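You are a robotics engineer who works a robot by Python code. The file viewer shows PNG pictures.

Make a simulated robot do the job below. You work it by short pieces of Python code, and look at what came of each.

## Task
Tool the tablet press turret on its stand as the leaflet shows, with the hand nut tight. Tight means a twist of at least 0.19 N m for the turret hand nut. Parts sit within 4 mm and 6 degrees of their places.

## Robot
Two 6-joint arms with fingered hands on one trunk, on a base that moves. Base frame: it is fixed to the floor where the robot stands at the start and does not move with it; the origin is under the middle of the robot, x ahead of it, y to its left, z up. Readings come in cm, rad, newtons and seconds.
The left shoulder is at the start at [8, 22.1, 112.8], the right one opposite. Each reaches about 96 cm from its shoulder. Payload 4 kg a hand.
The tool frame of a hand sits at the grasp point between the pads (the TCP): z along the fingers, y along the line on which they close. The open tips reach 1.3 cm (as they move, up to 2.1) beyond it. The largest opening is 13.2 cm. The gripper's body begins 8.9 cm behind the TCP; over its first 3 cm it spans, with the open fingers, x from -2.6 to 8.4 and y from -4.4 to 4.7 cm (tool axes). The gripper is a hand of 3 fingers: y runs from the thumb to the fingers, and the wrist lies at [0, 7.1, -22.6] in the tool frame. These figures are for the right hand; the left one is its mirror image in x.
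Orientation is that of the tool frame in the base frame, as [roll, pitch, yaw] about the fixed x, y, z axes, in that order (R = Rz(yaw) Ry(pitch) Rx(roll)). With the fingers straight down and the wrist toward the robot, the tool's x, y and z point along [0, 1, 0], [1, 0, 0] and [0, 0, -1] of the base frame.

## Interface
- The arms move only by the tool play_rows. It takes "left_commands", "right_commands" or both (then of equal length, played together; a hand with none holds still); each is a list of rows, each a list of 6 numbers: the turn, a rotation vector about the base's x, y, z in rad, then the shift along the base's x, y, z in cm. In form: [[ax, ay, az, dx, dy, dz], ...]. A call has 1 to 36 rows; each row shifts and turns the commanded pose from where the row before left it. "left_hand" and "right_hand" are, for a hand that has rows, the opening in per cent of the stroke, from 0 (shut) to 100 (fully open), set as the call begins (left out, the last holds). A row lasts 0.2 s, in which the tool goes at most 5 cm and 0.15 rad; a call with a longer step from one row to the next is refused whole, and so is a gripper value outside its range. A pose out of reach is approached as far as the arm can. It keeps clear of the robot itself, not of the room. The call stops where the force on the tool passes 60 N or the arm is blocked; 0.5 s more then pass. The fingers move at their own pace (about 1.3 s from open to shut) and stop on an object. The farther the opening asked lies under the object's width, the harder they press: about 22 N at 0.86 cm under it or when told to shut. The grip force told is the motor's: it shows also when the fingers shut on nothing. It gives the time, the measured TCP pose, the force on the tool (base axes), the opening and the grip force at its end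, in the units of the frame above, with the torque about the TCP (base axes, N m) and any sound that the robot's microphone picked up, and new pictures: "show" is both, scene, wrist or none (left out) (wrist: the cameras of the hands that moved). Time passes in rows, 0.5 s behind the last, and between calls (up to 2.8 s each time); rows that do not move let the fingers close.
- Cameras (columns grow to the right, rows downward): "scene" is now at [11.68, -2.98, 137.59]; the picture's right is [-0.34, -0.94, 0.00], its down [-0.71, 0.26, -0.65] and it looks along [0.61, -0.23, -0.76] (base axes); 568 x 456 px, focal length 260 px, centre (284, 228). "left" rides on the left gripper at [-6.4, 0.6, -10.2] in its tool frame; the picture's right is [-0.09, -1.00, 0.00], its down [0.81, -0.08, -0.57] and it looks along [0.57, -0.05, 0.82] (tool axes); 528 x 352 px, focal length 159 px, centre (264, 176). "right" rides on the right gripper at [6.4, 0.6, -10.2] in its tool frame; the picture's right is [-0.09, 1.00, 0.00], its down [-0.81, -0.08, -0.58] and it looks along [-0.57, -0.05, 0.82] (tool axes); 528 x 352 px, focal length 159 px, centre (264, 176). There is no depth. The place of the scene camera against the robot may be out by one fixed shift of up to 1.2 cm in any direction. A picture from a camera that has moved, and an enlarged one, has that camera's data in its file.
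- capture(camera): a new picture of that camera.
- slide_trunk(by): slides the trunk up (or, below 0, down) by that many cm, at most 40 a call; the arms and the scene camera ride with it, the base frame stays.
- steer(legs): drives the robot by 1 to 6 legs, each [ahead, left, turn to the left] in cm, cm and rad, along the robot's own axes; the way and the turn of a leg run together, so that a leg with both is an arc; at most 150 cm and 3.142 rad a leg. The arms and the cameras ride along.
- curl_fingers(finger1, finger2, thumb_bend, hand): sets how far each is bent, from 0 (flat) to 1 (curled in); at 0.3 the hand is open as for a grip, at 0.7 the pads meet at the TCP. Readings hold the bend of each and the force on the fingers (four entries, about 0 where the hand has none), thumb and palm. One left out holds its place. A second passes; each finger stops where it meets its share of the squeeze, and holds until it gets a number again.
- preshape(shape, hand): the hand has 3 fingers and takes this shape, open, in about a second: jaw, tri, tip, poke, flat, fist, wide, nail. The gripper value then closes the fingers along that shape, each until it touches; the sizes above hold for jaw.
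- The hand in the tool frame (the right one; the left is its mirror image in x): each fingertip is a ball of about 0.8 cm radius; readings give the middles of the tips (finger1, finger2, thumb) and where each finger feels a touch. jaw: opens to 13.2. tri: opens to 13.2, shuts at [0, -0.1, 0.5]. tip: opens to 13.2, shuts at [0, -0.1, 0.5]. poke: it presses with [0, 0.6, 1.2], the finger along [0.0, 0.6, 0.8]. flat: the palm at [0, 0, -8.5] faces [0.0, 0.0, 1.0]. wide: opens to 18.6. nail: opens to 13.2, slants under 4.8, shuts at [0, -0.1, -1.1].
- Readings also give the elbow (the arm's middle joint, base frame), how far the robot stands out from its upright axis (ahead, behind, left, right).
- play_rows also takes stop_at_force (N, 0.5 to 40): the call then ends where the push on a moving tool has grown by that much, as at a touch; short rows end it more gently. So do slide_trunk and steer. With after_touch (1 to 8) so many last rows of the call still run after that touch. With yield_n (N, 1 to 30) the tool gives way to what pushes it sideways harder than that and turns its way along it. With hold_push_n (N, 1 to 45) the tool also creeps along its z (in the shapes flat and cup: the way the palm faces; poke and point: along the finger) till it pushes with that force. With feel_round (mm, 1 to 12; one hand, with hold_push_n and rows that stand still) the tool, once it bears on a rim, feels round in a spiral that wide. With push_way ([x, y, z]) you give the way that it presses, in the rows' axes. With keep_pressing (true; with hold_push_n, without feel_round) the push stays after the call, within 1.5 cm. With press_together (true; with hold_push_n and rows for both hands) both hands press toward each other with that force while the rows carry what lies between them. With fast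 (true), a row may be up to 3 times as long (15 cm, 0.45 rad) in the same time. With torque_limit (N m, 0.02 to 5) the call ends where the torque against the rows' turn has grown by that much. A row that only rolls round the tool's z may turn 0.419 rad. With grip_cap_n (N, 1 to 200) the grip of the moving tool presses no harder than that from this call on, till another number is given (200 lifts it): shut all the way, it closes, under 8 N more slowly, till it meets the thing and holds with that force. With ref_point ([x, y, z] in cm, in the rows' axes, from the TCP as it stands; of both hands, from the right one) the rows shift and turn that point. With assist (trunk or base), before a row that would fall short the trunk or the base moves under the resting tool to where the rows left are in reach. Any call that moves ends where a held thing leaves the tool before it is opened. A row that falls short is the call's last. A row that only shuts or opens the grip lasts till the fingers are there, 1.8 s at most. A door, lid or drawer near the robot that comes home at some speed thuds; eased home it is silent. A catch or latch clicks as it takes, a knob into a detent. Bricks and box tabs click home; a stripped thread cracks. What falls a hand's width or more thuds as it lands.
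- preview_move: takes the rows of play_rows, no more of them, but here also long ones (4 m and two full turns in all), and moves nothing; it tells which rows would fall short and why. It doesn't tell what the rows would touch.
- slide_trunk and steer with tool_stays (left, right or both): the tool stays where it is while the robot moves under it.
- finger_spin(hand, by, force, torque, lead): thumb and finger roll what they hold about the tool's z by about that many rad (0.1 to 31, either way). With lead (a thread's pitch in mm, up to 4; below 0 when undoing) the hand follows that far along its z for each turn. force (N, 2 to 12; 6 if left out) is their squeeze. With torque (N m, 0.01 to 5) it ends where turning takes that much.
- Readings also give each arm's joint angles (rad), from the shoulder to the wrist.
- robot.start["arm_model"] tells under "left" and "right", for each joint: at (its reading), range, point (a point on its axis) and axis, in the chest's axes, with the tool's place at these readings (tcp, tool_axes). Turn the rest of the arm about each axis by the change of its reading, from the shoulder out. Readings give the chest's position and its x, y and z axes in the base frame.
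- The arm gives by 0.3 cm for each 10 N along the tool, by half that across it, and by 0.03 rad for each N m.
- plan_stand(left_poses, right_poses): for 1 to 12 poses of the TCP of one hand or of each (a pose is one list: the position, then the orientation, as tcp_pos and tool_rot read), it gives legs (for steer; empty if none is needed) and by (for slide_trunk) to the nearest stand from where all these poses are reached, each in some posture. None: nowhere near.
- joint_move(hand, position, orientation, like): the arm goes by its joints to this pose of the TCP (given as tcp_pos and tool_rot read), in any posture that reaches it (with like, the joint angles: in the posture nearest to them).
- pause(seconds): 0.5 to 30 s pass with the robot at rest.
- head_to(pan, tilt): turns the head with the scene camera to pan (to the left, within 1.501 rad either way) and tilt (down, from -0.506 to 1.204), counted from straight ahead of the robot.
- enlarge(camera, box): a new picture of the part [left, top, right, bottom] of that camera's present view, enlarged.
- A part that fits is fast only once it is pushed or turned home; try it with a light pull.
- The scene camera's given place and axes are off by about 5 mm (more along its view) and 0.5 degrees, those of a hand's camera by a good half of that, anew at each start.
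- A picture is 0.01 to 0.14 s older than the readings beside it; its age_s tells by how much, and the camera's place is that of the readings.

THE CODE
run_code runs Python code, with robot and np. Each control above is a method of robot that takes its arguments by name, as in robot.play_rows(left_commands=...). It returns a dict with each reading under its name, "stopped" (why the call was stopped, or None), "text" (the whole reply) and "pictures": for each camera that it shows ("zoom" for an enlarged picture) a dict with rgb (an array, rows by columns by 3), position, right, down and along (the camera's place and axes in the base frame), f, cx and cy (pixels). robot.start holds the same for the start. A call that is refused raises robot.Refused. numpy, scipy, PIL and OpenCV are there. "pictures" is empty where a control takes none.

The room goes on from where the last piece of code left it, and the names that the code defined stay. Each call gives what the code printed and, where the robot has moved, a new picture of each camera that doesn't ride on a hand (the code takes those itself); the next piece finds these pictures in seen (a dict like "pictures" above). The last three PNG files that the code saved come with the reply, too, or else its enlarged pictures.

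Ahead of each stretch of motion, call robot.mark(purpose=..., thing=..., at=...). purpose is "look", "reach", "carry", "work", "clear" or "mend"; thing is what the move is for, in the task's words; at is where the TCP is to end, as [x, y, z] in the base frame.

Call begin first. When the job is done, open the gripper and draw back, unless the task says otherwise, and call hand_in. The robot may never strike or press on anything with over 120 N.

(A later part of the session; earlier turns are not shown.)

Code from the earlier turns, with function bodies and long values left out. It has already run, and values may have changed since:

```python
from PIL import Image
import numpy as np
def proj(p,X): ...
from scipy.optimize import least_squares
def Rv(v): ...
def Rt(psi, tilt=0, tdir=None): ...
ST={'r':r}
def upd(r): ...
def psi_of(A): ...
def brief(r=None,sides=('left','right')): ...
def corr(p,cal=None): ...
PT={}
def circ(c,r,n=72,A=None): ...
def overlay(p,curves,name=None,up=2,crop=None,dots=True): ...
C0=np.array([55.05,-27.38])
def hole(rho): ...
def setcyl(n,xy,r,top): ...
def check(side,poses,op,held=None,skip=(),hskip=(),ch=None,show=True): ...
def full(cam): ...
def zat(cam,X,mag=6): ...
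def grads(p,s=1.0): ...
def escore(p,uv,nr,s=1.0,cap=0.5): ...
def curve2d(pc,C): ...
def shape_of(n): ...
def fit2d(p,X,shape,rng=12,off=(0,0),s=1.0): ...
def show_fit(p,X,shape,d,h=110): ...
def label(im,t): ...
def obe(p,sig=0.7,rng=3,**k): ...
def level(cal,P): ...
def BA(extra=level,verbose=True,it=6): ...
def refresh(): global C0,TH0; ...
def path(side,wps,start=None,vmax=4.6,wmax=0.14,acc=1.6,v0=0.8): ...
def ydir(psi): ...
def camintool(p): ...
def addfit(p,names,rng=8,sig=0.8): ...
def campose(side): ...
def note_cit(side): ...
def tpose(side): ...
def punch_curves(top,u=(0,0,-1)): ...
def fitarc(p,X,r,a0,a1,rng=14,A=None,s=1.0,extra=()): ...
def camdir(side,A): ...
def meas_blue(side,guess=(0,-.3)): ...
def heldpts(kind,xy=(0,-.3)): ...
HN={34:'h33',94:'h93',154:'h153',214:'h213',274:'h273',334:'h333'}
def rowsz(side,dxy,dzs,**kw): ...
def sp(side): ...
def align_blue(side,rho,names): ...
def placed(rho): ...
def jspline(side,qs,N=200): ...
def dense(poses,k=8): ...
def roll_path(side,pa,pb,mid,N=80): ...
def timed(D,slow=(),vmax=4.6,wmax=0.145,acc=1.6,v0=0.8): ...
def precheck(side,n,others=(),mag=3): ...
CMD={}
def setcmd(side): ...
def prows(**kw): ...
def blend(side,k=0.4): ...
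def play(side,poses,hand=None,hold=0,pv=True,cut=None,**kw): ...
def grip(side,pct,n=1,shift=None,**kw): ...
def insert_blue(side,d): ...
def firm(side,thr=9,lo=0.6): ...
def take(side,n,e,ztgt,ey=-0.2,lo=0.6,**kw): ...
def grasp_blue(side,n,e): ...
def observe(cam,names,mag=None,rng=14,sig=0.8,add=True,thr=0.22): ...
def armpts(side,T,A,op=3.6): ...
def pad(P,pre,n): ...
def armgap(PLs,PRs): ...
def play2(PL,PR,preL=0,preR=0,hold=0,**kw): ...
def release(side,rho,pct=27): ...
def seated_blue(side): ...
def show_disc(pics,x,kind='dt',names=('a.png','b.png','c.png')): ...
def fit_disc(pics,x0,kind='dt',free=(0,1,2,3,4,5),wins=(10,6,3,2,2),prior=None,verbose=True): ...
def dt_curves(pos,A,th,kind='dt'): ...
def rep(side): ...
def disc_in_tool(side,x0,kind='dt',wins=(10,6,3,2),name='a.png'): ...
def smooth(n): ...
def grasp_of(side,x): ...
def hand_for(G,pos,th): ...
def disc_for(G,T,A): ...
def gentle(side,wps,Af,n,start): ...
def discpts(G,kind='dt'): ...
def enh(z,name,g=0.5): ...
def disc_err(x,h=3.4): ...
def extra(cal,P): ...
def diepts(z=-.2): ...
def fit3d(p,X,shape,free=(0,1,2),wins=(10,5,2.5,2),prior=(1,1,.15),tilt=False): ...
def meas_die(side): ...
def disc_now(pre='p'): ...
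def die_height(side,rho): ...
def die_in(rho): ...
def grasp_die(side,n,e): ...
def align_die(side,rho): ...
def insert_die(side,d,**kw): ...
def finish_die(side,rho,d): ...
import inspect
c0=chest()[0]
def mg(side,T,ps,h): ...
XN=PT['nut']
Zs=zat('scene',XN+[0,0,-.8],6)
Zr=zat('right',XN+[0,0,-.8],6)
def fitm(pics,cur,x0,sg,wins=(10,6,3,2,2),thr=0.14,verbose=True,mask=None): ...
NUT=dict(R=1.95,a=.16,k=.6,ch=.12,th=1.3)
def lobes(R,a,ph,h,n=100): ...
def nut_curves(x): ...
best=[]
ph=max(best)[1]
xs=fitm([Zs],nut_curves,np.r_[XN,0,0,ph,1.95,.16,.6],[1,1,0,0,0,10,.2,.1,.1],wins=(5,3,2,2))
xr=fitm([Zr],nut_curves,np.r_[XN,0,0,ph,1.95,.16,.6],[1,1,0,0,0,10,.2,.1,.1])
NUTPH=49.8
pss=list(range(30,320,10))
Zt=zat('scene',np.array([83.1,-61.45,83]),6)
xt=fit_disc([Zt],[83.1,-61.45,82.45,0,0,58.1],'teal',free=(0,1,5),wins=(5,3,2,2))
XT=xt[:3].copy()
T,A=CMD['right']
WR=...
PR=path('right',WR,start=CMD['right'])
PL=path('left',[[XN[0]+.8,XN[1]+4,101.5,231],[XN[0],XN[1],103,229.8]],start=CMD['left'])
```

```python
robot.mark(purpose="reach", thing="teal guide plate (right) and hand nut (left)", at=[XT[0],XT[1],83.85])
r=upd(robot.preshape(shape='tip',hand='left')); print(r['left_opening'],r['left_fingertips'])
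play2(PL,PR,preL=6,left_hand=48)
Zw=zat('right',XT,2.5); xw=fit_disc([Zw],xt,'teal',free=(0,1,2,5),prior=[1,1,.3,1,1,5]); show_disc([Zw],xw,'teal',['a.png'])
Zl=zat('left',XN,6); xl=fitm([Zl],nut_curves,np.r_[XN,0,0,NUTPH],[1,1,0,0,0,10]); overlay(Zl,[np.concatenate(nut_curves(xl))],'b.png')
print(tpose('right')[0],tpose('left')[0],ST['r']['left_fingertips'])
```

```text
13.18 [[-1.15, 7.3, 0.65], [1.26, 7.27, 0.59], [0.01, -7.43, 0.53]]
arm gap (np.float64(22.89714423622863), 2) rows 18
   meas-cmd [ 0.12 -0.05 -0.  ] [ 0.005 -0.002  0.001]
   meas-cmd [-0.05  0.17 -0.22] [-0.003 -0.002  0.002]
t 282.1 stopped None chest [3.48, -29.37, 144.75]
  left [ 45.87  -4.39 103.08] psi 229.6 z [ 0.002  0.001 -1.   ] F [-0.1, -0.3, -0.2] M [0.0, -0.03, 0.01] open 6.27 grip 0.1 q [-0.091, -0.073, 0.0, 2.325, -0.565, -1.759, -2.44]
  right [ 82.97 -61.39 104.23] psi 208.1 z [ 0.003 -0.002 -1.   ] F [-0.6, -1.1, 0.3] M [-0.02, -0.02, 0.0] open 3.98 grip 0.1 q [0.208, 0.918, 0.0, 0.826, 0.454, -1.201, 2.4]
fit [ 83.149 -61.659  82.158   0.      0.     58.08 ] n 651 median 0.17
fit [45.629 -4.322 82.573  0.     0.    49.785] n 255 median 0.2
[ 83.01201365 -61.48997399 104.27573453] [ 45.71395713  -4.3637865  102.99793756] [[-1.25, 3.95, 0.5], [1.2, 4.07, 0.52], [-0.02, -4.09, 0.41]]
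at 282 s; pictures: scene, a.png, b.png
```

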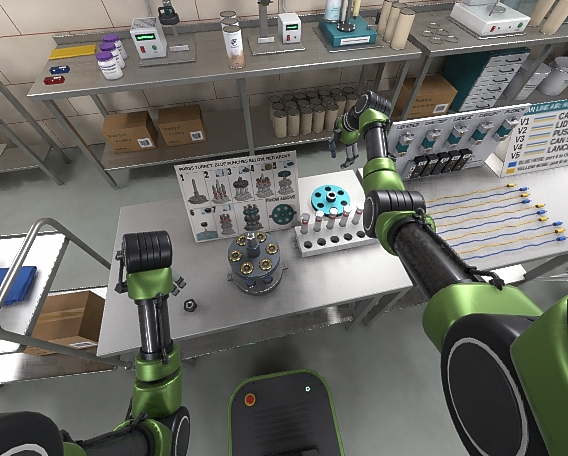

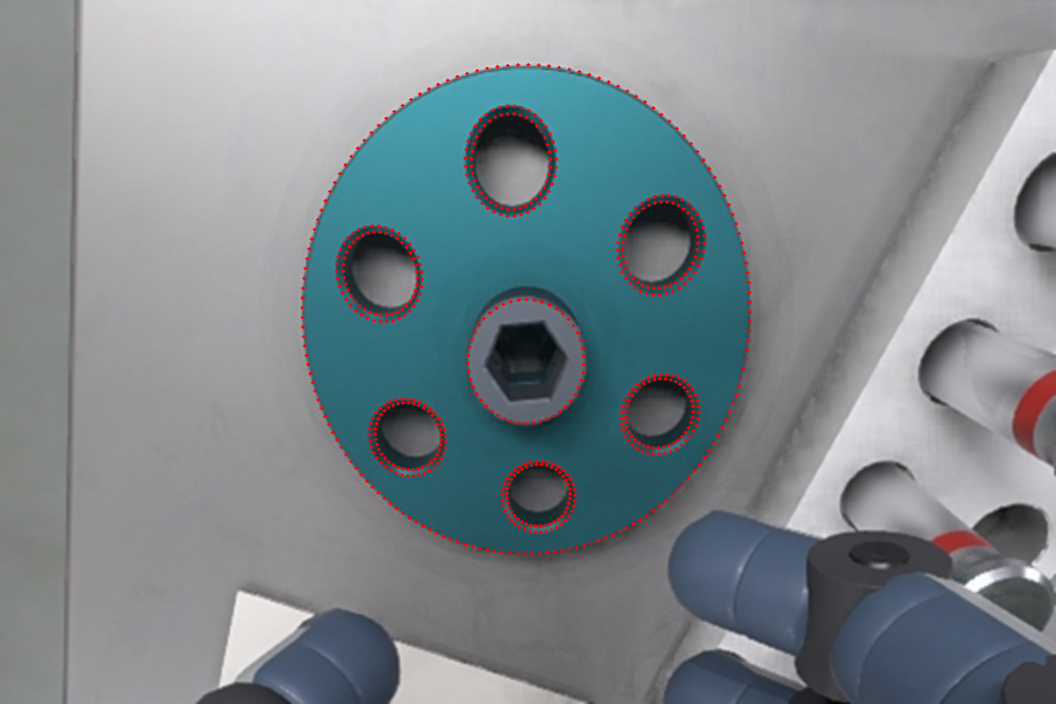

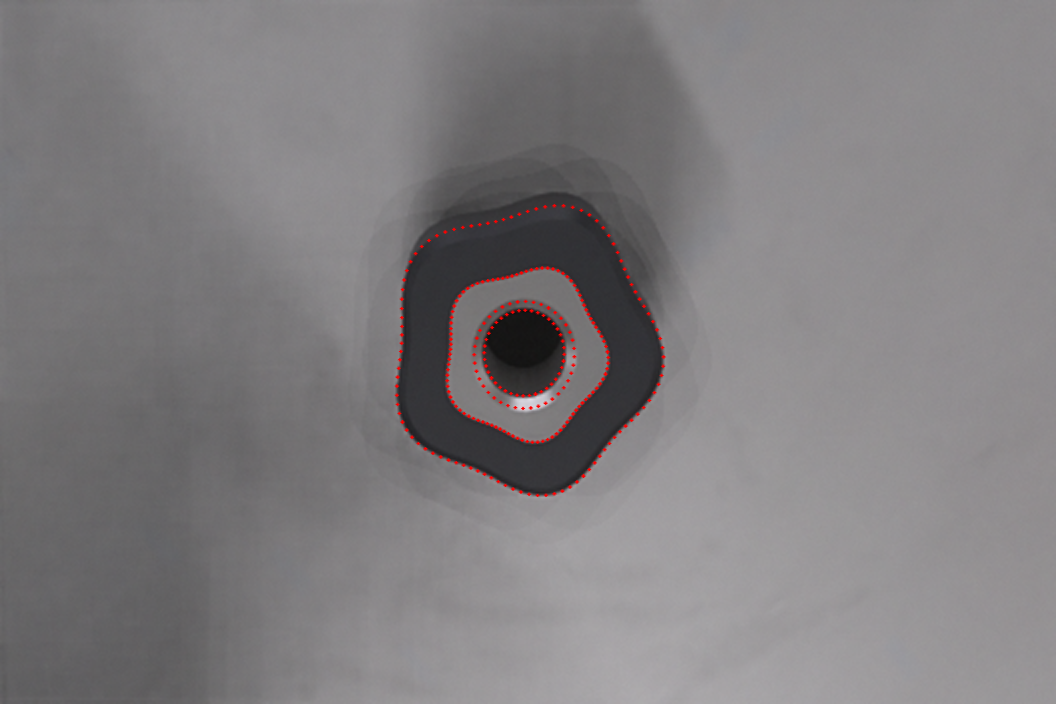

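```python
TL=dict(Rr=8.25,HT=2.65,rh=1.52,ri=1.33,rb=2.02)
def teal_curves(x):
    Rr,H,rh,ri,rb=(x[6:11] if len(x)>6 else [TL[k] for k in ('Rr','HT','rh','ri','rb')]); A=Rv([x[3],x[4],0]); out=[]
    for k in range(6):
        a=np.radians(x[5]+60*k); c=np.array([5.8*np.cos(a),5.8*np.sin(a),0]); out+=[circ(c,rh,40),circ(c+[0,0,-(rh-ri)],ri,40)]
    out+=[circ([0,0,H],rb,48),circ([0,0,-.06],Rr,160)]
    return [C@A.T+x[:3] for C in out]
x1=fitm([Zw],teal_curves,np.r_[xw,8.25,2.65,1.52,1.33,2.02],[1,1,.5,0,0,5,.3,.5,.1,.1,.1],wins=(4,3,2,2))
x2=fitm([Zt],teal_curves,np.r_[xt,8.25,2.65,1.52,1.33,2.02],[1,1,.05,0,0,5,.3,.5,.1,.1,.1],wins=(4,3,2,2))
overlay(Zw,[np.concatenate(teal_curves(x1))],'a.png')
z=robot.enlarge(camera='scene',box=[178,146,304,247])['pictures']['zoom']; Image.fromarray(z['rgb']).resize((1420,1140),Image.BICUBIC).save('b.png')
```

```text
fit [ 83.158 -61.685  82.297   0.      0.     58.09    8.295   2.547   1.494   1.297   2.068] n 658 median 0.14
fit [ 83.061 -61.663  82.467   0.      0.     58.122   8.276   2.559   1.502   1.302   2.005] n 637 median 0.18
at 282 s; pictures: a.png, b.png
```

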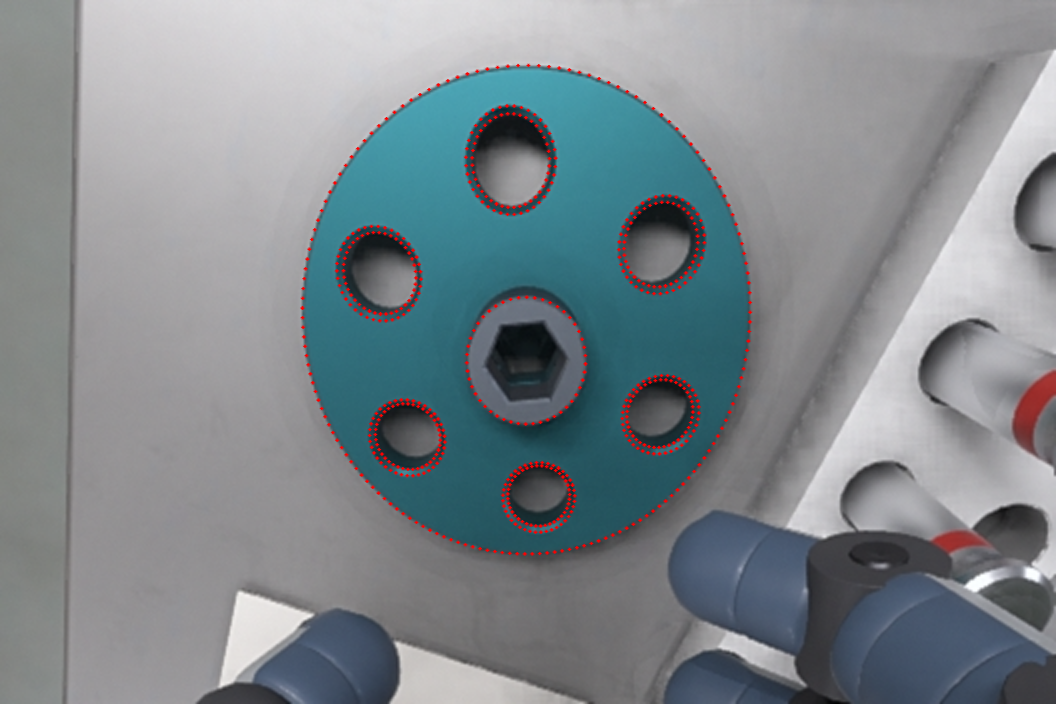

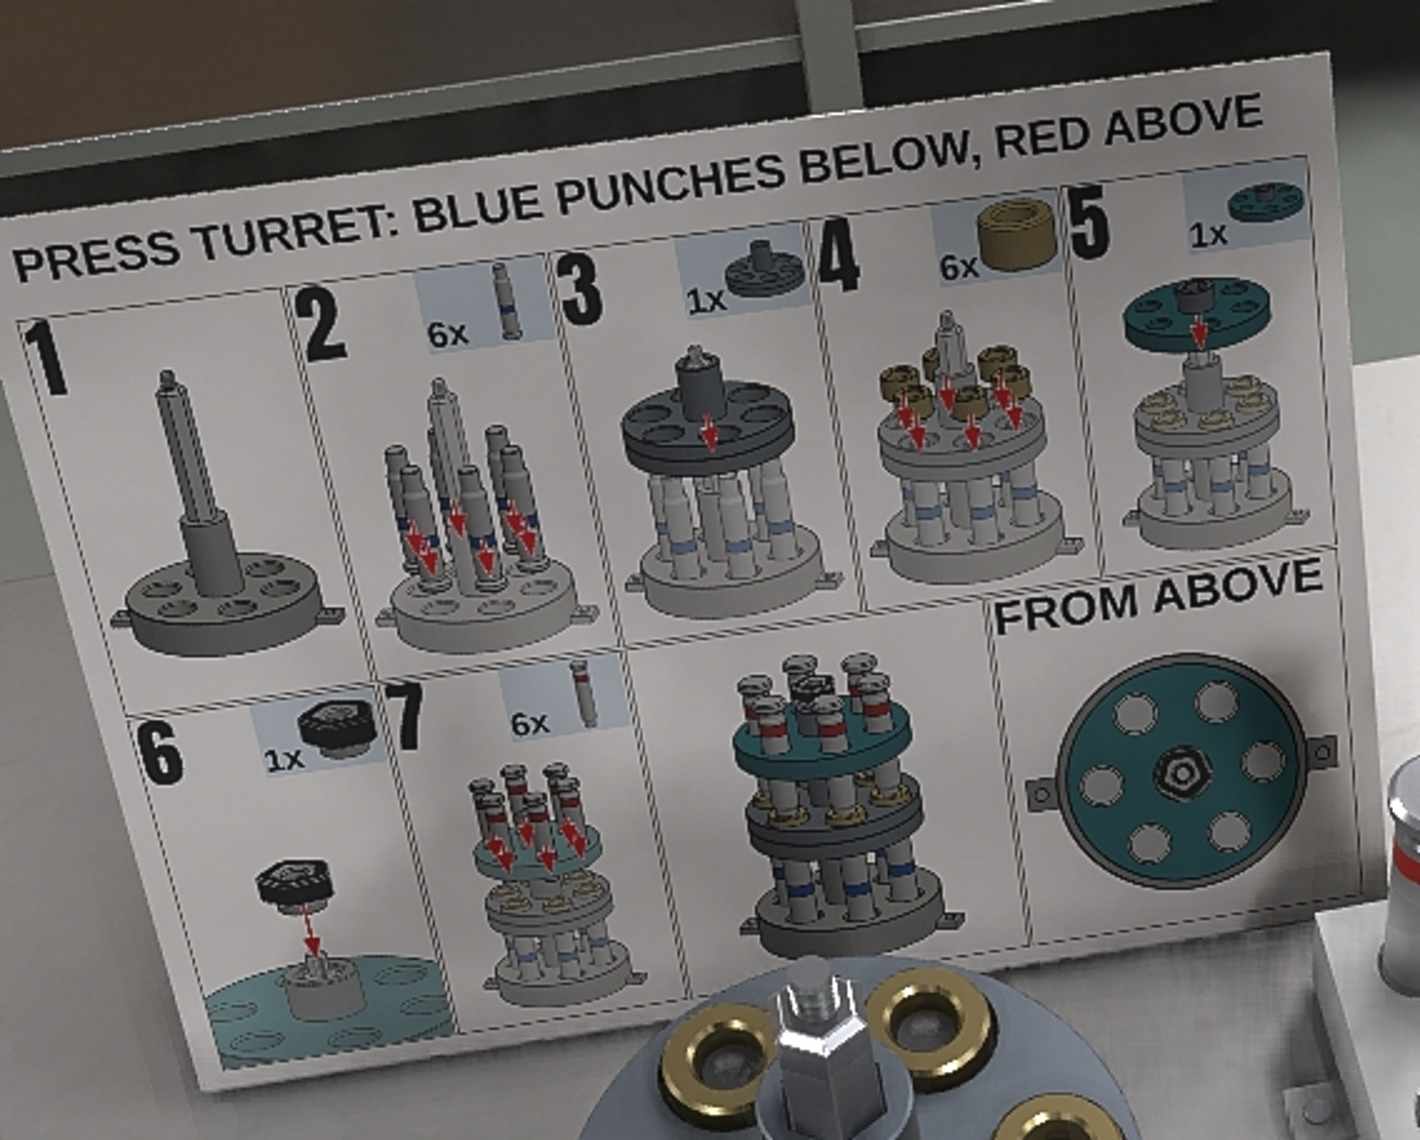

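```python
TL.update(Rr=8.285,HT=2.55,rh=1.5,ri=1.3,rb=2.05)
old={s:tpose(s)[0] for s in ('left','right')}
r=upd(robot.slide_trunk(by=-16.5)); brief()
for s in ('left','right'): setcmd(s); print(s,(tpose(s)[0]-old[s]).round(2))
Zw=zat('right',XT,1.3); xw=fitm([Zw],teal_curves,np.r_[x1[:2],82.4,0,0,58.1],[1,1,.5,0,0,5]); overlay(Zw,[np.concatenate(teal_curves(xw))],'a.png')
T,A=tpose('right'); print('plate in tool',(A.T@(xw[:3]-T)).round(2))
Zl=zat('left',XN,3); xl=fitm([Zl],nut_curves,np.r_[XN,0,0,NUTPH],[1,1,.3,0,0,10],wins=(16,8,4,2,2)); overlay(Zl,[np.concatenate(nut_curves(xl))],'b.png')
T,A=tpose('left'); print('nut in tool',(A.T@(xl[:3]-T)).round(2))
```

```text
t 284.5 stopped None chest [3.48, -29.41, 128.35]
  left [45.71 -4.37 86.55] psi 229.8 z [ 0.     0.002 -1.   ] F [0.1, 0.1, 0.1] M [-0.02, 0.01, 0.01] open 6.27 grip 0.1 q [-0.091, -0.073, 0.0, 2.325, -0.565, -1.759, -2.44]
  right [ 82.93 -61.52  88.01] psi 208.1 z [ 0.003 -0.002 -1.   ] F [-0.1, 0.0, 0.3] M [0.02, -0.01, 0.0] open 3.98 grip 0.0 q [0.209, 0.918, 0.0, 0.824, 0.456, -1.201, 2.4]
left [ -0.04  -0.05 -16.27]
right [ -0.04  -0.11 -16.29]
fit [ 83.175 -61.731  82.416   0.      0.     58.195] n 596 median 0.16
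plate in tool [ 0.2  -0.11  5.57]
fit [45.597 -4.429 82.664  0.     0.    49.749] n 272 median 0.2
nut in tool [-0.04  0.07  4.07]
at 284 s; pictures: scene, a.png, b.png
```

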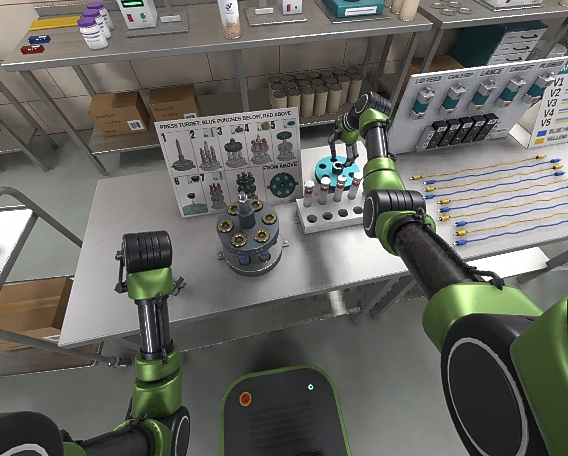

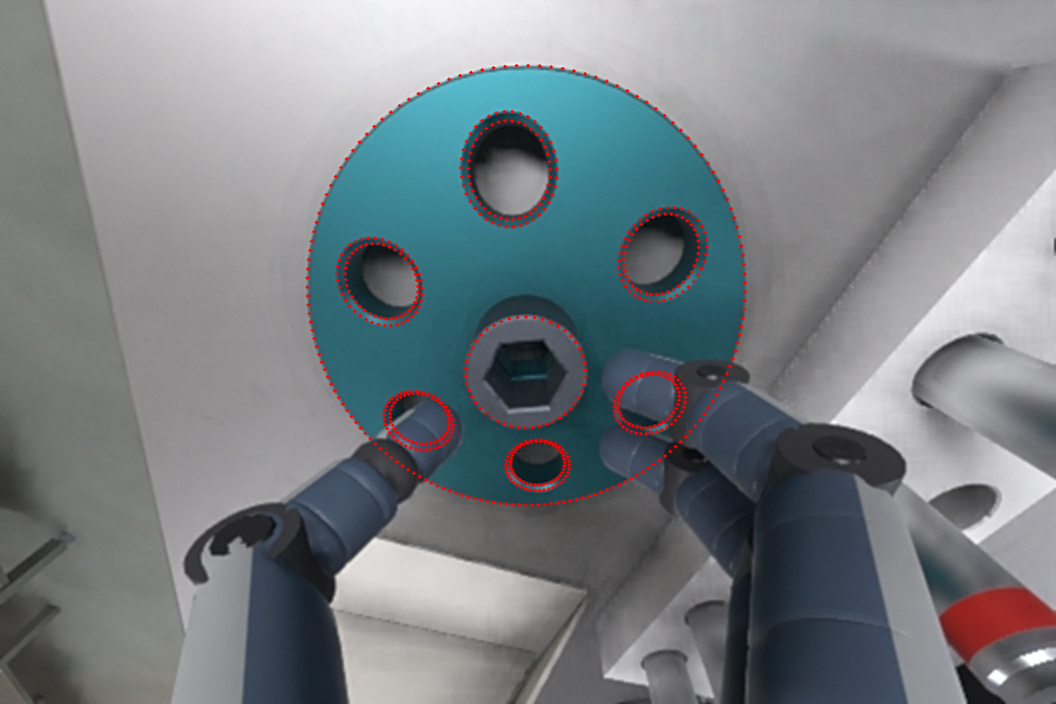

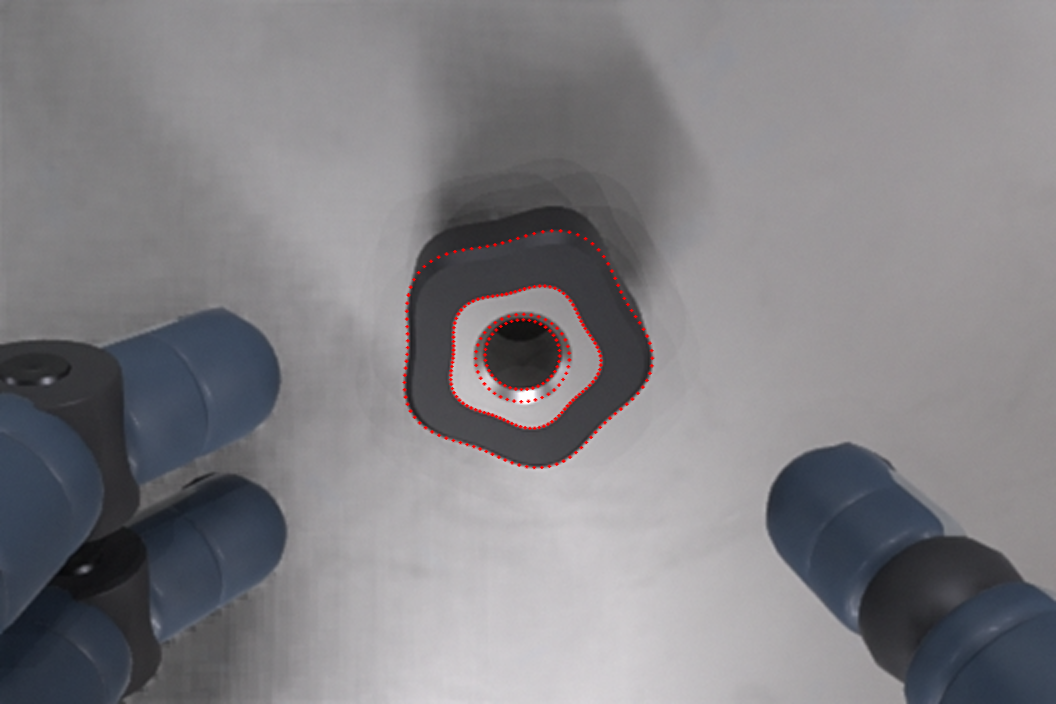

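```python
T,A=CMD['right']; Tn=tpose('right')[0]; dR=np.r_[xw[:2]-Tn[:2],xw[2]+1.6-Tn[2]]+A@[0,.1,0]
PR=path('right',[[*(T+dR*[1,1,.35]),208.1,1.0],[*(T+dR),208.1,1.0]],start=CMD['right'])
T,A=CMD['left']; Tn=tpose('left')[0]; dL=np.r_[xl[:2]-Tn[:2],82.6-.2-Tn[2]]
PL=path('left',[[*(T+dL*[1,1,.35]),229.8,1.0],[*(T+dL),229.8,1.0]],start=CMD['left'])
print(dR.round(2),dL.round(2)); play2(PL,PR,right_hand=46)
Zw=zat('right',XT,1.1); xw=fitm([Zw],teal_curves,np.r_[xw[:3],0,0,58.1],[1,1,.5,0,0,5]); overlay(Zw,[np.concatenate(teal_curves(xw))],'a.png')
T,A=tpose('right'); print('plate in tool',(A.T@(xw[:3]-T)).round(2))
Zl=zat('left',XN,2.2); xl=fitm([Zl],nut_curves,np.r_[xl[:3],0,0,NUTPH],[1,1,.3,0,0,10],wins=(16,8,4,2,2)); overlay(Zl,[np.concatenate(nut_curves(xl))],'b.png')
T,A=tpose('left'); print('nut in tool',(A.T@(xl[:3]-T)).round(2)); rep('left'); rep('right')
```

```text
[ 0.12 -0.17 -3.97] [-0.08 -0.01 -4.33]
arm gap (np.float64(31.17125922386319), 2) rows 5
   meas-cmd [ 0.    0.22 -0.16] [-0.002  0.001 -0.002]
   meas-cmd [-0.09  0.14 -0.16] [-0.001 -0.002  0.   ]
t 285.9 stopped None chest [3.43, -29.41, 128.37]
  left [45.73 -4.29 82.22] psi 229.7 z [-0.001 -0.004 -1.   ] F [-0.1, 0.1, 0.5] M [0.02, -0.01, 0.01] open 6.27 grip 0.1 q [-0.086, -0.136, 0.0, 2.243, -0.546, -1.637, -2.365]
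  right [ 82.99 -61.55  83.98] psi 208.1 z [ 0.002 -0.    -1.   ] F [0.4, 0.6, 0.3] M [0.04, 0.03, 0.0] open 5.96 grip 0.1 q [0.211, 0.93, 0.0, 0.681, 0.483, -1.086, 2.334]
fit [ 83.053 -61.652  82.34    0.      0.     58.126] n 585 median 0.16
plate in tool [ 0.03 -0.04  1.52]
fit [45.63  -4.202 82.622  0.     0.    49.727] n 279 median 0.19
nut in tool [ 0.01 -0.03 -0.38]
   F [-0.1, 0.1, 0.5] M [0.02, -0.01, 0.01] grip 0.1 open 6.27 ff [0.1, 0.0, 0.0, 0.1, 0.0, 0.0] 
   tips [[-1.25, 3.95, 0.5], [1.2, 4.07, 0.52], [-0.02, -4.09, 0.41]] touch None bend [0.51, 0.51, 0.51]
   F [0.4, 0.6, 0.3] M [0.04, 0.03, 0.0] grip 0.1 open 5.96 ff [0.0, 0.1, 0.0, 0.0, 0.0, 0.1] 
   tips [[1.12, 3.78, 0.47], [-1.11, 3.78, 0.52], [0.03, -3.93, 0.33]] touch None bend [0.52, 0.52, 0.52]
at 286 s; pictures: scene, a.png, b.png
```

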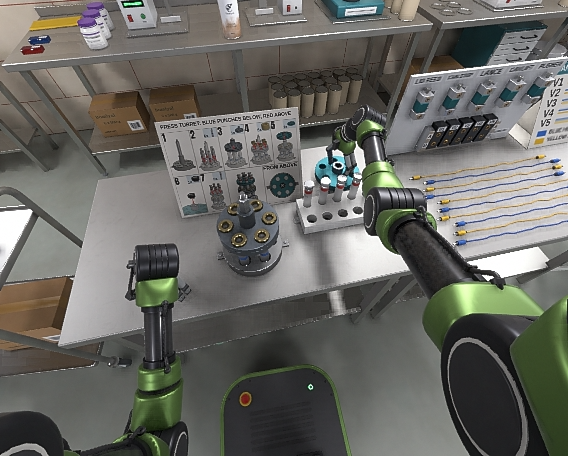

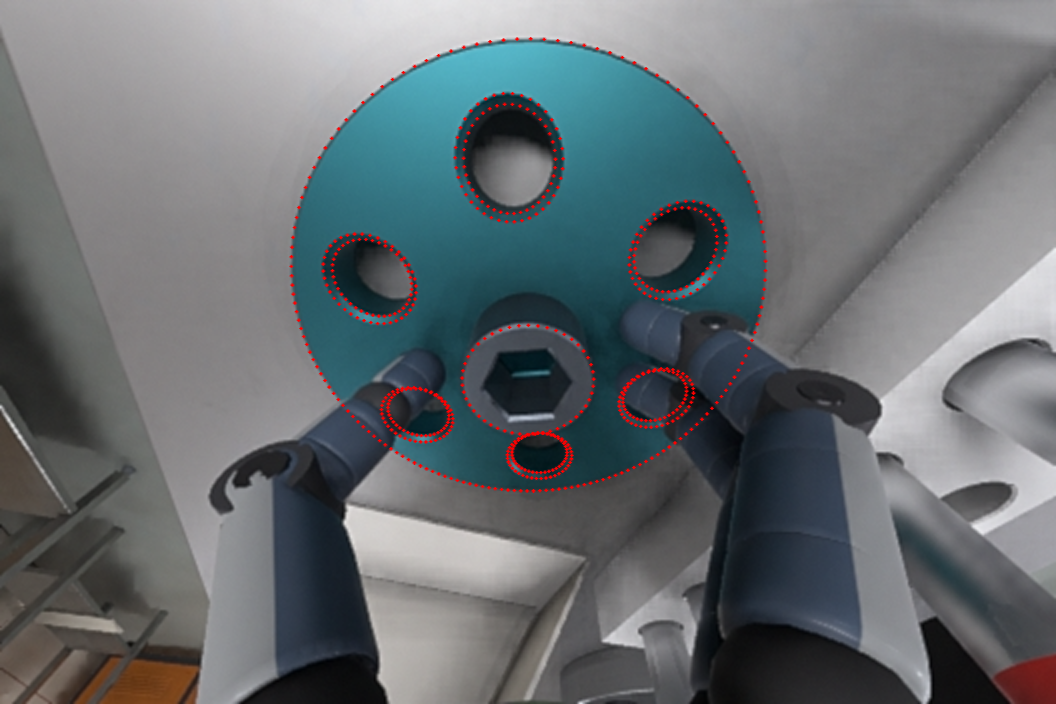

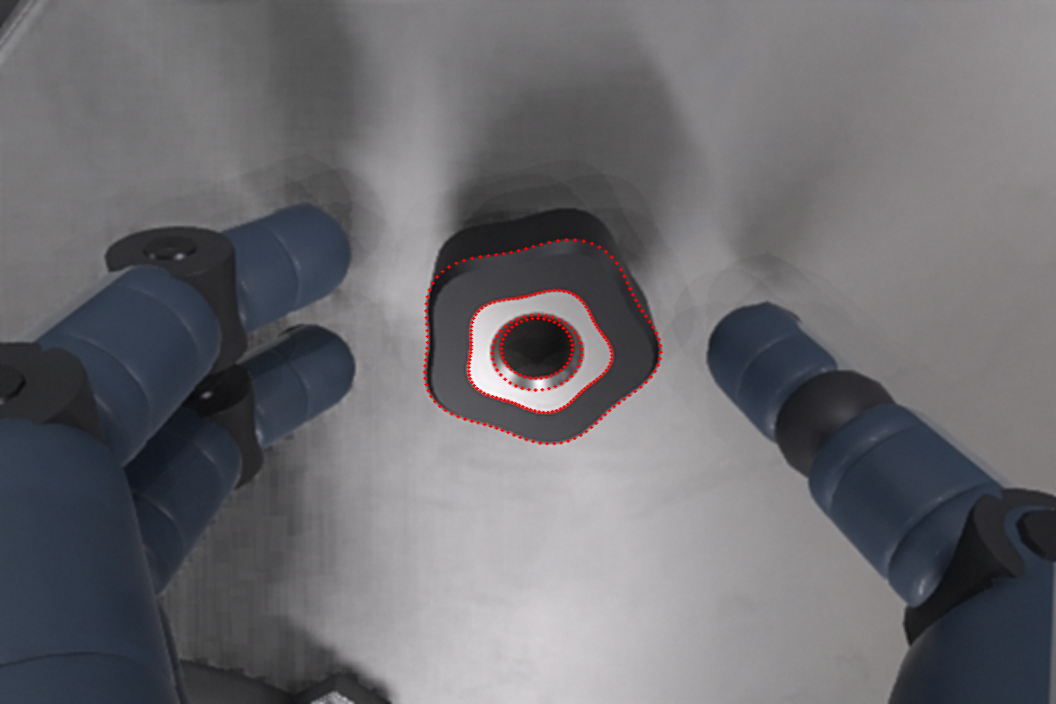

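```python
r=prows(left_commands=[[0]*6]*6,right_commands=[[0]*6]*6,left_hand=0,right_hand=0); brief(); rep('left'); rep('right')
firm('left',thr=5,lo=3); firm('right',thr=5,lo=3)
robot.mark(purpose="carry", thing="teal guide plate", at=[C0[0],C0[1],104.3])
r=prows(right_commands=[[0]*6]*3+[[0,0,0,0,0,.08]]*4+[[0]*6]*3,right_hand=0,grip_cap_n=200); brief(sides=['right']); rep('right')
Zw=zat('right',XT,1.1); xw=fitm([Zw],teal_curves,np.r_[xw[:3],0,0,58.1],[1,1,.5,.1,.1,5]); overlay(Zw,[np.concatenate(teal_curves(xw))],'a.png')
T,A=tpose('right'); print('plate in tool',(A.T@(xw[:3]-T)).round(2))
Zl=zat('left',XN,2.2); xl=fitm([Zl],nut_curves,np.r_[xl[:3],0,0,NUTPH],[1,1,.3,.1,.1,10],wins=(16,8,4,2,2)); overlay(Zl,[np.concatenate(nut_curves(xl))],'b.png')
T,A=tpose('left'); print('nut in tool',(A.T@(xl[:3]-T)).round(2))
```

```text
meas-cmd [ 0.03  0.15 -0.13] [-0.001 -0.    -0.001]
   meas-cmd [-0.05  0.11 -0.15] [-0.002 -0.001  0.001]
t 289.1 stopped None chest [3.46, -29.4, 128.37]
  left [45.76 -4.27 82.18] psi 229.7 z [ 0.001 -0.005 -1.   ] F [0.2, -0.3, -0.3] M [-0.03, 0.01, -0.03] open 3.46 grip 10.3 q [-0.086, -0.136, 0.0, 2.243, -0.546, -1.635, -2.363]
  right [ 82.99 -61.59  83.72] psi 208.1 z [ 0.001 -0.003 -1.   ] F [-0.6, 0.2, -0.2] M [-0.03, 0.0, 0.01] open 3.53 grip 10.4 q [0.209, 0.93, 0.0, 0.681, 0.482, -1.084, 2.334]
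   F [0.04, -0.14, 0.04] M [-0.03, 0.01, -0.03] grip 10.3 open 3.46 ff [4.6, 4.5, 0.0, 0.1, 9.1, 0.1] 
   tips [[-1.19, 2.52, 0.48], [1.18, 2.52, 0.53], [-0.02, -2.48, 0.25]] touch [[-0.77, 1.96, 0.48], [0.75, 1.97, 0.48], [-0.06, -1.78, 0.39]] bend [0.6, 0.6, 0.6]
   F [0.32, 0.43, 0.05] M [-0.03, 0.0, 0.01] grip 10.4 open 3.53 ff [4.9, 3.9, 0.1, 0.0, 9.5, 0.0] 
   tips [[1.15, 2.33, 0.55], [-1.21, 2.33, 0.58], [0.0, -2.83, 0.32]] touch [[0.96, 1.73, 0.55], [-0.9, 1.76, 0.47], [0.17, -2.19, 0.4]] bend [0.6, 0.61, 0.58]
   meas-cmd [ 0.11  0.28 -0.21] [-0.     0.003 -0.001]
t 291.4 stopped None chest [3.47, -29.4, 128.37]
  right [ 83.08 -61.55  84.09] psi 208.1 z [-0.004 -0.002 -1.   ] F [-1.3, 1.7, -3.0] M [0.03, 0.19, -0.02] open 3.09 grip 21.9 q [0.209, 0.937, 0.0, 0.675, 0.48, -1.089, 2.337]
   F [-0.7, 1.69, -3.0] M [0.03, 0.19, -0.02] grip 21.9 open 3.09 ff [11.5, 10.5, 0.0, 0.0, 18.6, 0.0] 
   tips [[1.21, 2.22, 0.48], [-1.18, 1.89, 0.39], [0.06, -2.25, 0.32]] touch [[1.12, 1.92, 0.48], [-0.72, 1.62, 1.13], [-0.04, -2.02, 0.35]] bend [0.62, 0.64, 0.6]
fit [ 83.332 -61.805  82.374  -0.002   0.004  56.577] n 589 median 0.16
plate in tool [0.4  0.01 1.69]
fit [45.435 -4.357 82.765  0.034 -0.014 49.087] n 258 median 0.18
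nut in tool [-0.05  0.25 -0.54]
at 291 s; pictures: scene, a.png, b.png
```

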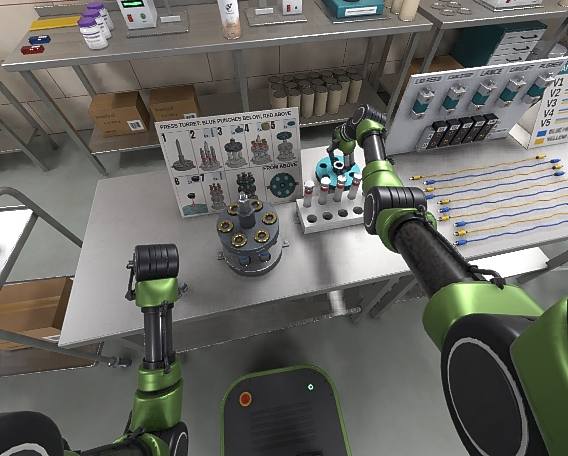

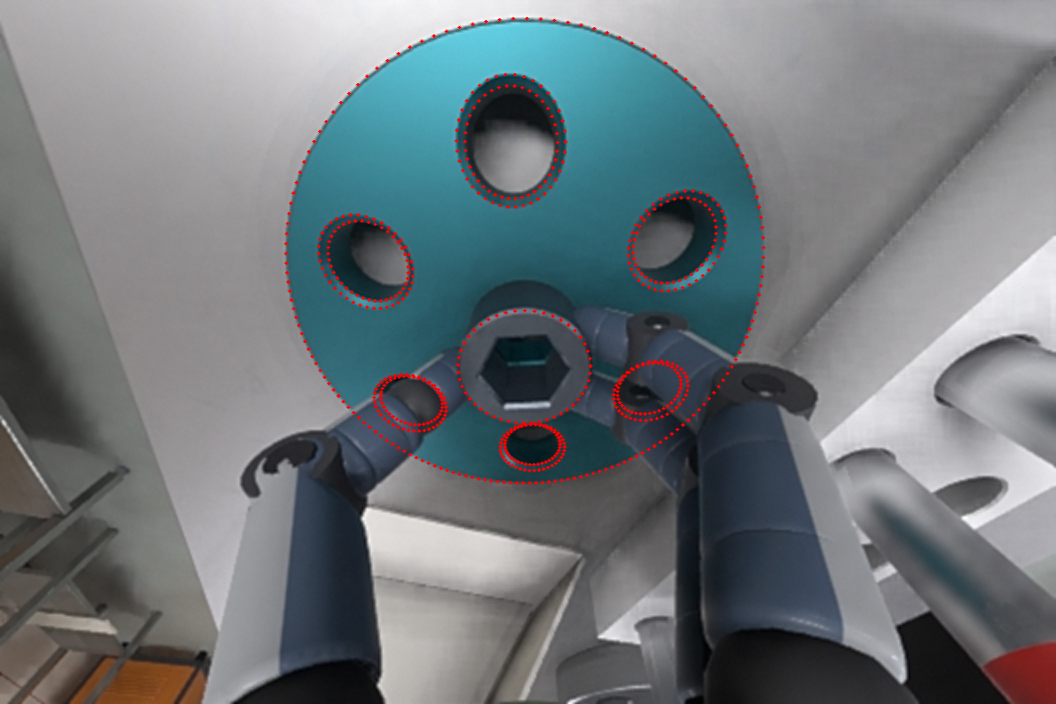

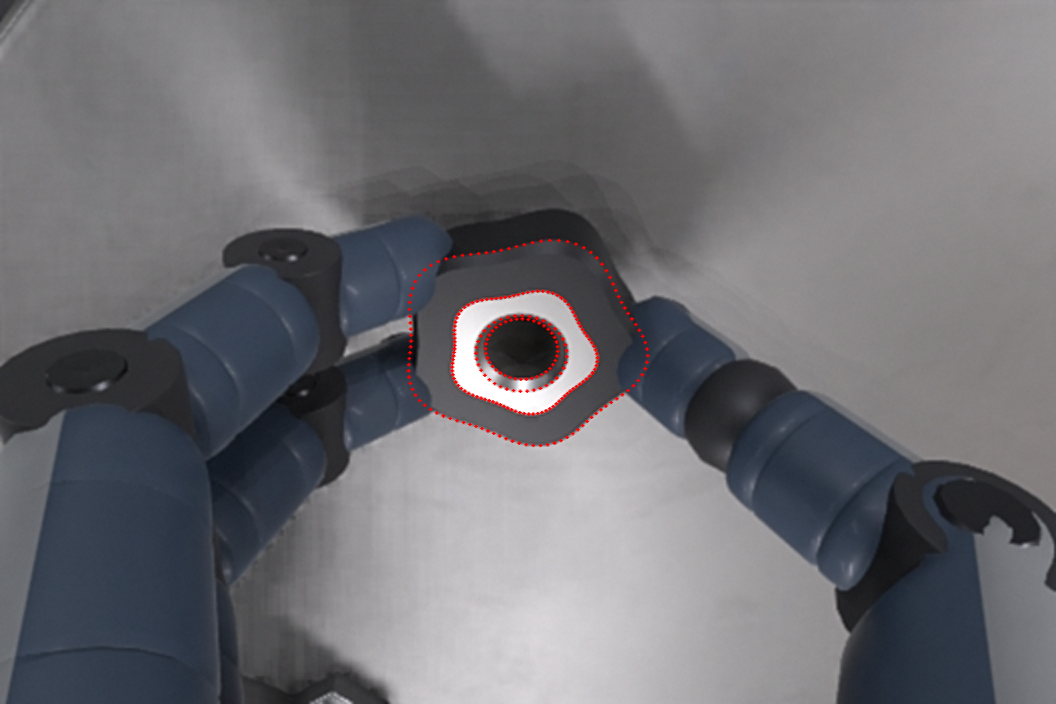

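```python
s=np.diff(smooth(9))*1.3
rows=[[0,0,0,0,0,float(v)] for v in s]+[[0]*6]*2
r=prows(left_commands=rows,right_commands=rows); brief(); rep('left'); rep('right')
def teal_in_tool(x0,name='a.png',wins=(10,6,3,2,2)):
    T,A=tpose('right'); Z=zat('right',T+[0,0,-1.7],1.1); x=fitm([Z],teal_curves,x0,[1,1,.5,.1,.1,5],wins=wins); overlay(Z,[np.concatenate(teal_curves(x))],name)
    print('plate in tool',(A.T@(x[:3]-T)).round(2),'tilt',x[3:5].round(3),'th-psi %.1f'%((x[5]-psi_of(A))%60)); return x
def nut_in_tool(x0,name='b.png',wins=(16,8,4,2,2)):
    T,A=tpose('left'); Z=zat('left',x0[:3],2.5); x=fitm([Z],nut_curves,x0,[1,1,.3,.1,.1,10],wins=wins); overlay(Z,[np.concatenate(nut_curves(x))],name)
    print('nut in tool',(A.T@(x[:3]-T)).round(2),'tilt',x[3:5].round(3),'th-psi %.1f'%((x[5]-psi_of(A))%72)); return x
xw=teal_in_tool(xw+[0,0,1.1,0,0,0]); xl=nut_in_tool(xl+[0,0,1.3,0,0,0])
```

```text
meas-cmd [-0.01  0.1  -0.11] [-0.002 -0.001 -0.001]
   meas-cmd [-0.03  0.16 -0.12] [-0.001  0.002  0.   ]
t 294.5 stopped None chest [3.67, -29.37, 128.26]
  left [45.68 -4.3  83.49] psi 229.7 z [-0.001 -0.004 -1.   ] F [-0.4, 0.1, -0.8] M [0.0, -0.03, 0.01] open 3.07 grip 9.7 q [-0.084, -0.124, 0.0, 2.274, -0.546, -1.672, -2.388]
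  right [ 82.93 -61.59  85.47] psi 208.1 z [-0.002 -0.001 -1.   ] F [-0.7, 0.6, -11.2] M [0.05, 0.04, -0.03] open 3.02 grip 21.7 q [0.209, 0.92, 0.0, 0.752, 0.469, -1.14, 2.365]
   F [0.0, 0.18, -0.89] M [0.0, -0.03, 0.01] grip 9.7 open 3.07 ff [4.2, 3.5, 0.0, 0.0, 6.5, 0.0] 
   tips [[-1.24, 2.11, 0.52], [1.22, 2.22, 0.34], [0.0, -2.08, 0.24]] touch [[-0.94, 1.99, 0.83], [0.91, 1.99, 0.79], [0.0, -1.76, 0.33]] bend [0.62, 0.62, 0.61]
   F [-0.06, 0.03, -10.93] M [0.05, 0.04, -0.03] grip 21.7 open 3.02 ff [11.9, 8.9, 0.0, 0.0, 18.0, 0.0] 
   tips [[1.21, 2.22, 0.48], [-1.18, 1.89, 0.39], [0.02, -2.27, 0.28]] touch [[1.1, 2.12, 0.5], [-0.72, 1.7, 1.22], [0.01, -2.0, 0.33]] bend [0.61, 0.64, 0.6]
fit [ 83.205 -61.998  83.658  -0.004  -0.03   56.563] n 586 median 0.16
plate in tool [0.47 0.04 1.8 ] tilt [-0.004 -0.03 ] th-psi 28.4
fit [45.385 -4.416 84.045  0.036 -0.019 49.125] n 258 median 0.18
nut in tool [-0.04  0.26 -0.52] tilt [ 0.036 -0.019] th-psi 35.4
at 295 s; pictures: scene, a.png, b.png
```

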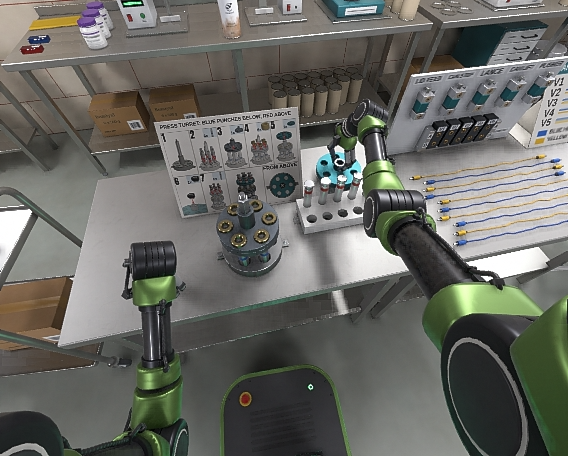

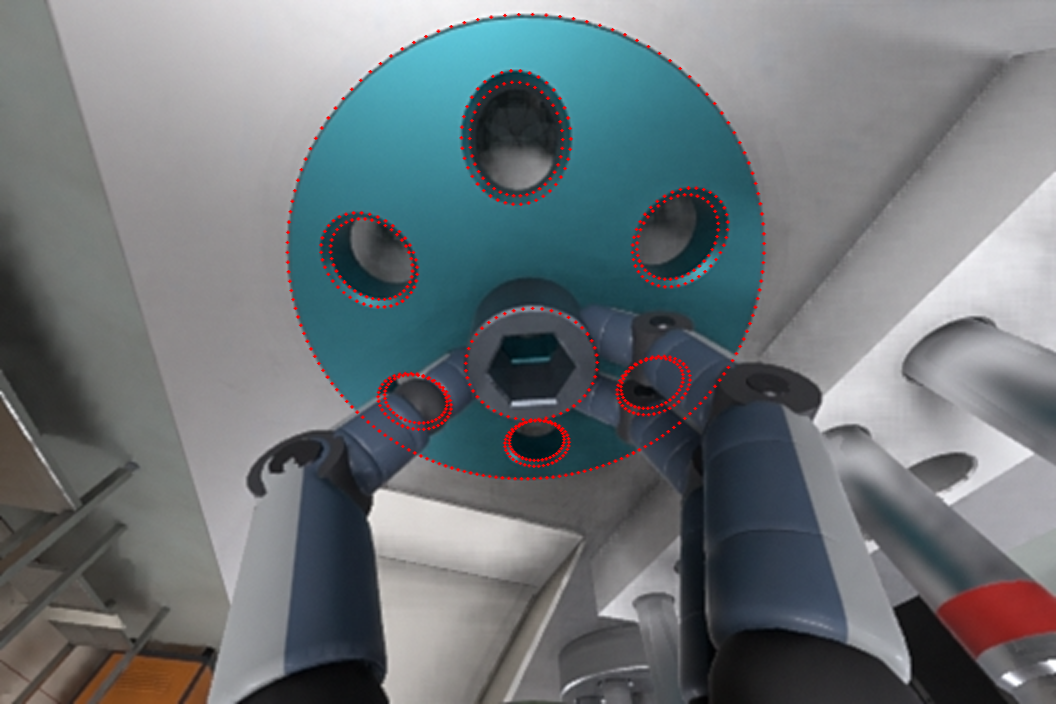

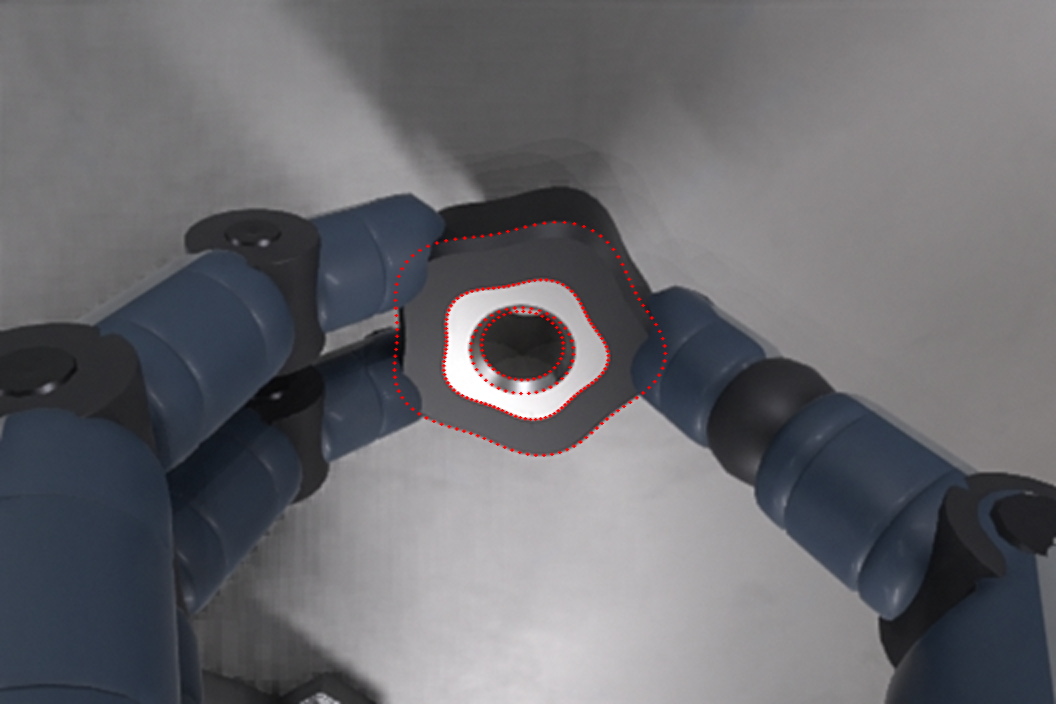

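```python
pss=list(range(130,320,10))
print('psi      ',' '.join('%5d'%p for p in pss))
for h in (150,153,156):
    for nm in ('r1','r4','r6'): print(nm,'  ',h,' '.join('%5.2f'%mg('right',np.r_[PT[nm][:2],92.7],p,h) for p in pss))
    for k in HN: print('%4d '%k,h,' '.join('%5.2f'%mg('right',np.r_[hole(k)[:2],115.5],p,h) for p in pss))
```

```text
psi         130   140   150   160   170   180   190   200   210   220   230   240   250   260   270   280   290   300   310
r1    150  0.71  0.80  0.63  0.42  0.20 -0.03 -0.01  0.22  0.44  0.65  0.79  0.70  0.60  0.51  0.42  0.33  0.25  0.19  0.13
r4    150  0.73  0.53  0.31  0.08 -0.12  0.12  0.36  0.57  0.77  0.77  0.68  0.59  0.50  0.41  0.34  0.28  0.25 -1.00 -1.00
r6    150  0.57  0.34  0.10 -0.13  0.12  0.36  0.58  0.79  0.84  0.76  0.67  0.60  0.48 -1.00 -1.00 -1.00 -1.00 -1.00 -1.00
  34  150  0.02  0.10  0.17  0.24  0.30  0.29  0.14 -0.01 -0.12  0.03  0.17  0.32  0.29  0.23  0.16  0.08 -0.00 -0.09 -0.18
  94  150 -0.07  0.01  0.09  0.16  0.23  0.28  0.21  0.06 -0.08 -0.05  0.09  0.23  0.27  0.22  0.15  0.08 -0.00 -0.09 -0.18
 154  150 -0.14 -0.06  0.02  0.09  0.15  0.21  0.19  0.05 -0.08 -0.06  0.08  0.21  0.20  0.14  0.08  0.01 -0.07 -0.16 -0.25
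 214  150 -0.12 -0.04  0.04  0.10  0.16  0.20  0.10 -0.04 -0.11  0.03  0.16  0.18  0.13  0.07  0.00 -0.07 -0.16 -0.24 -0.33
 274  150 -0.03  0.05  0.12  0.18  0.23  0.16  0.03 -0.11 -0.03  0.11  0.24  0.20  0.14  0.07  0.00 -0.08 -0.16 -0.25 -0.34
 334  150  0.03  0.11  0.18  0.24  0.30  0.20  0.05 -0.09 -0.04  0.10  0.25  0.28  0.22  0.16  0.08  0.00 -0.08 -0.17 -0.26
r1    153  0.78  0.87  0.68  0.46  0.23 -0.02  0.00  0.25  0.48  0.70  0.87  0.77  0.68  0.58  0.49  0.41  0.35  0.30  0.27
r4    153  0.78  0.57  0.34  0.09 -0.11  0.14  0.39  0.62  0.82  0.85  0.76  0.66  0.58  0.50  0.45  0.32 -1.00 -1.00 -1.00
r6    153  0.62  0.38  0.12 -0.13  0.14  0.40  0.64  0.85  0.78  0.69  0.57  0.37 -1.00 -1.00 -1.00 -1.00 -1.00 -1.00 -1.00
  34  153  0.07  0.15  0.23  0.30  0.37  0.31  0.16  0.00 -0.12  0.04  0.19  0.35  0.35  0.29  0.21  0.13  0.05 -0.04 -0.13
  94  153 -0.02  0.06  0.15  0.22  0.29  0.35  0.23  0.08 -0.08 -0.05  0.11  0.26  0.34  0.28  0.21  0.13  0.05 -0.04 -0.13
 154  153 -0.09 -0.00  0.08  0.15  0.22  0.28  0.22  0.07 -0.08 -0.05  0.10  0.24  0.27  0.21  0.14  0.06 -0.02 -0.11 -0.20
 214  153 -0.06  0.02  0.10  0.17  0.24  0.26  0.12 -0.03 -0.10  0.04  0.19  0.27  0.21  0.14  0.06 -0.02 -0.10 -0.19 -0.29
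 274  153  0.02  0.11  0.18  0.25  0.30  0.19  0.04 -0.11 -0.02  0.13  0.27  0.27  0.21  0.14  0.06 -0.03 -0.12 -0.21 -0.30
 334  153  0.08  0.17  0.24  0.31  0.37  0.22  0.07 -0.09 -0.03  0.12  0.27  0.35  0.29  0.22  0.14  0.05 -0.03 -0.12 -0.22
r1    156  0.86  0.93  0.73  0.51  0.26 -0.01  0.01  0.28  0.53  0.75  0.95  0.85  0.76  0.67  0.58  0.52  0.45 -1.00 -1.00
r4    156  0.84  0.63  0.38  0.12 -0.11  0.17  0.43  0.67  0.88  0.87  0.80  0.71  0.59  0.41 -1.00 -1.00 -1.00 -1.00 -1.00
r6    156  0.69  0.44  0.15 -0.13  0.17  0.45  0.71  0.69  0.60  0.46 -1.00 -1.00 -1.00 -1.00 -1.00 -1.00 -1.00 -1.00 -1.00
  34  156  0.12  0.21  0.29  0.37  0.43  0.34  0.18  0.01 -0.12  0.05  0.21  0.37  0.42  0.35  0.27  0.19  0.10  0.01 -0.08
  94  156  0.03  0.12  0.21  0.29  0.36  0.41  0.25  0.09 -0.07 -0.04  0.12  0.28  0.41  0.35  0.27  0.19  0.10  0.01 -0.08
 154  156 -0.04  0.05  0.14  0.22  0.30  0.36  0.24  0.09 -0.07 -0.05  0.11  0.27  0.35  0.28  0.21  0.12  0.04 -0.06 -0.15
 214  156 -0.01  0.08  0.17  0.25  0.32  0.29  0.14 -0.02 -0.10  0.06  0.21  0.35  0.28  0.21  0.13  0.04 -0.05 -0.14 -0.24
 274  156  0.08  0.17  0.25  0.32  0.36  0.21  0.05 -0.11 -0.01  0.15  0.30  0.35  0.28  0.20  0.12  0.03 -0.06 -0.16 -0.25
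 334  156  0.14  0.22  0.30  0.38  0.40  0.24  0.08 -0.09 -0.03  0.14  0.30  0.42  0.35  0.28  0.19  0.11  0.02 -0.08 -0.17
at 295 s; pictures: none, as the robot has not moved
```

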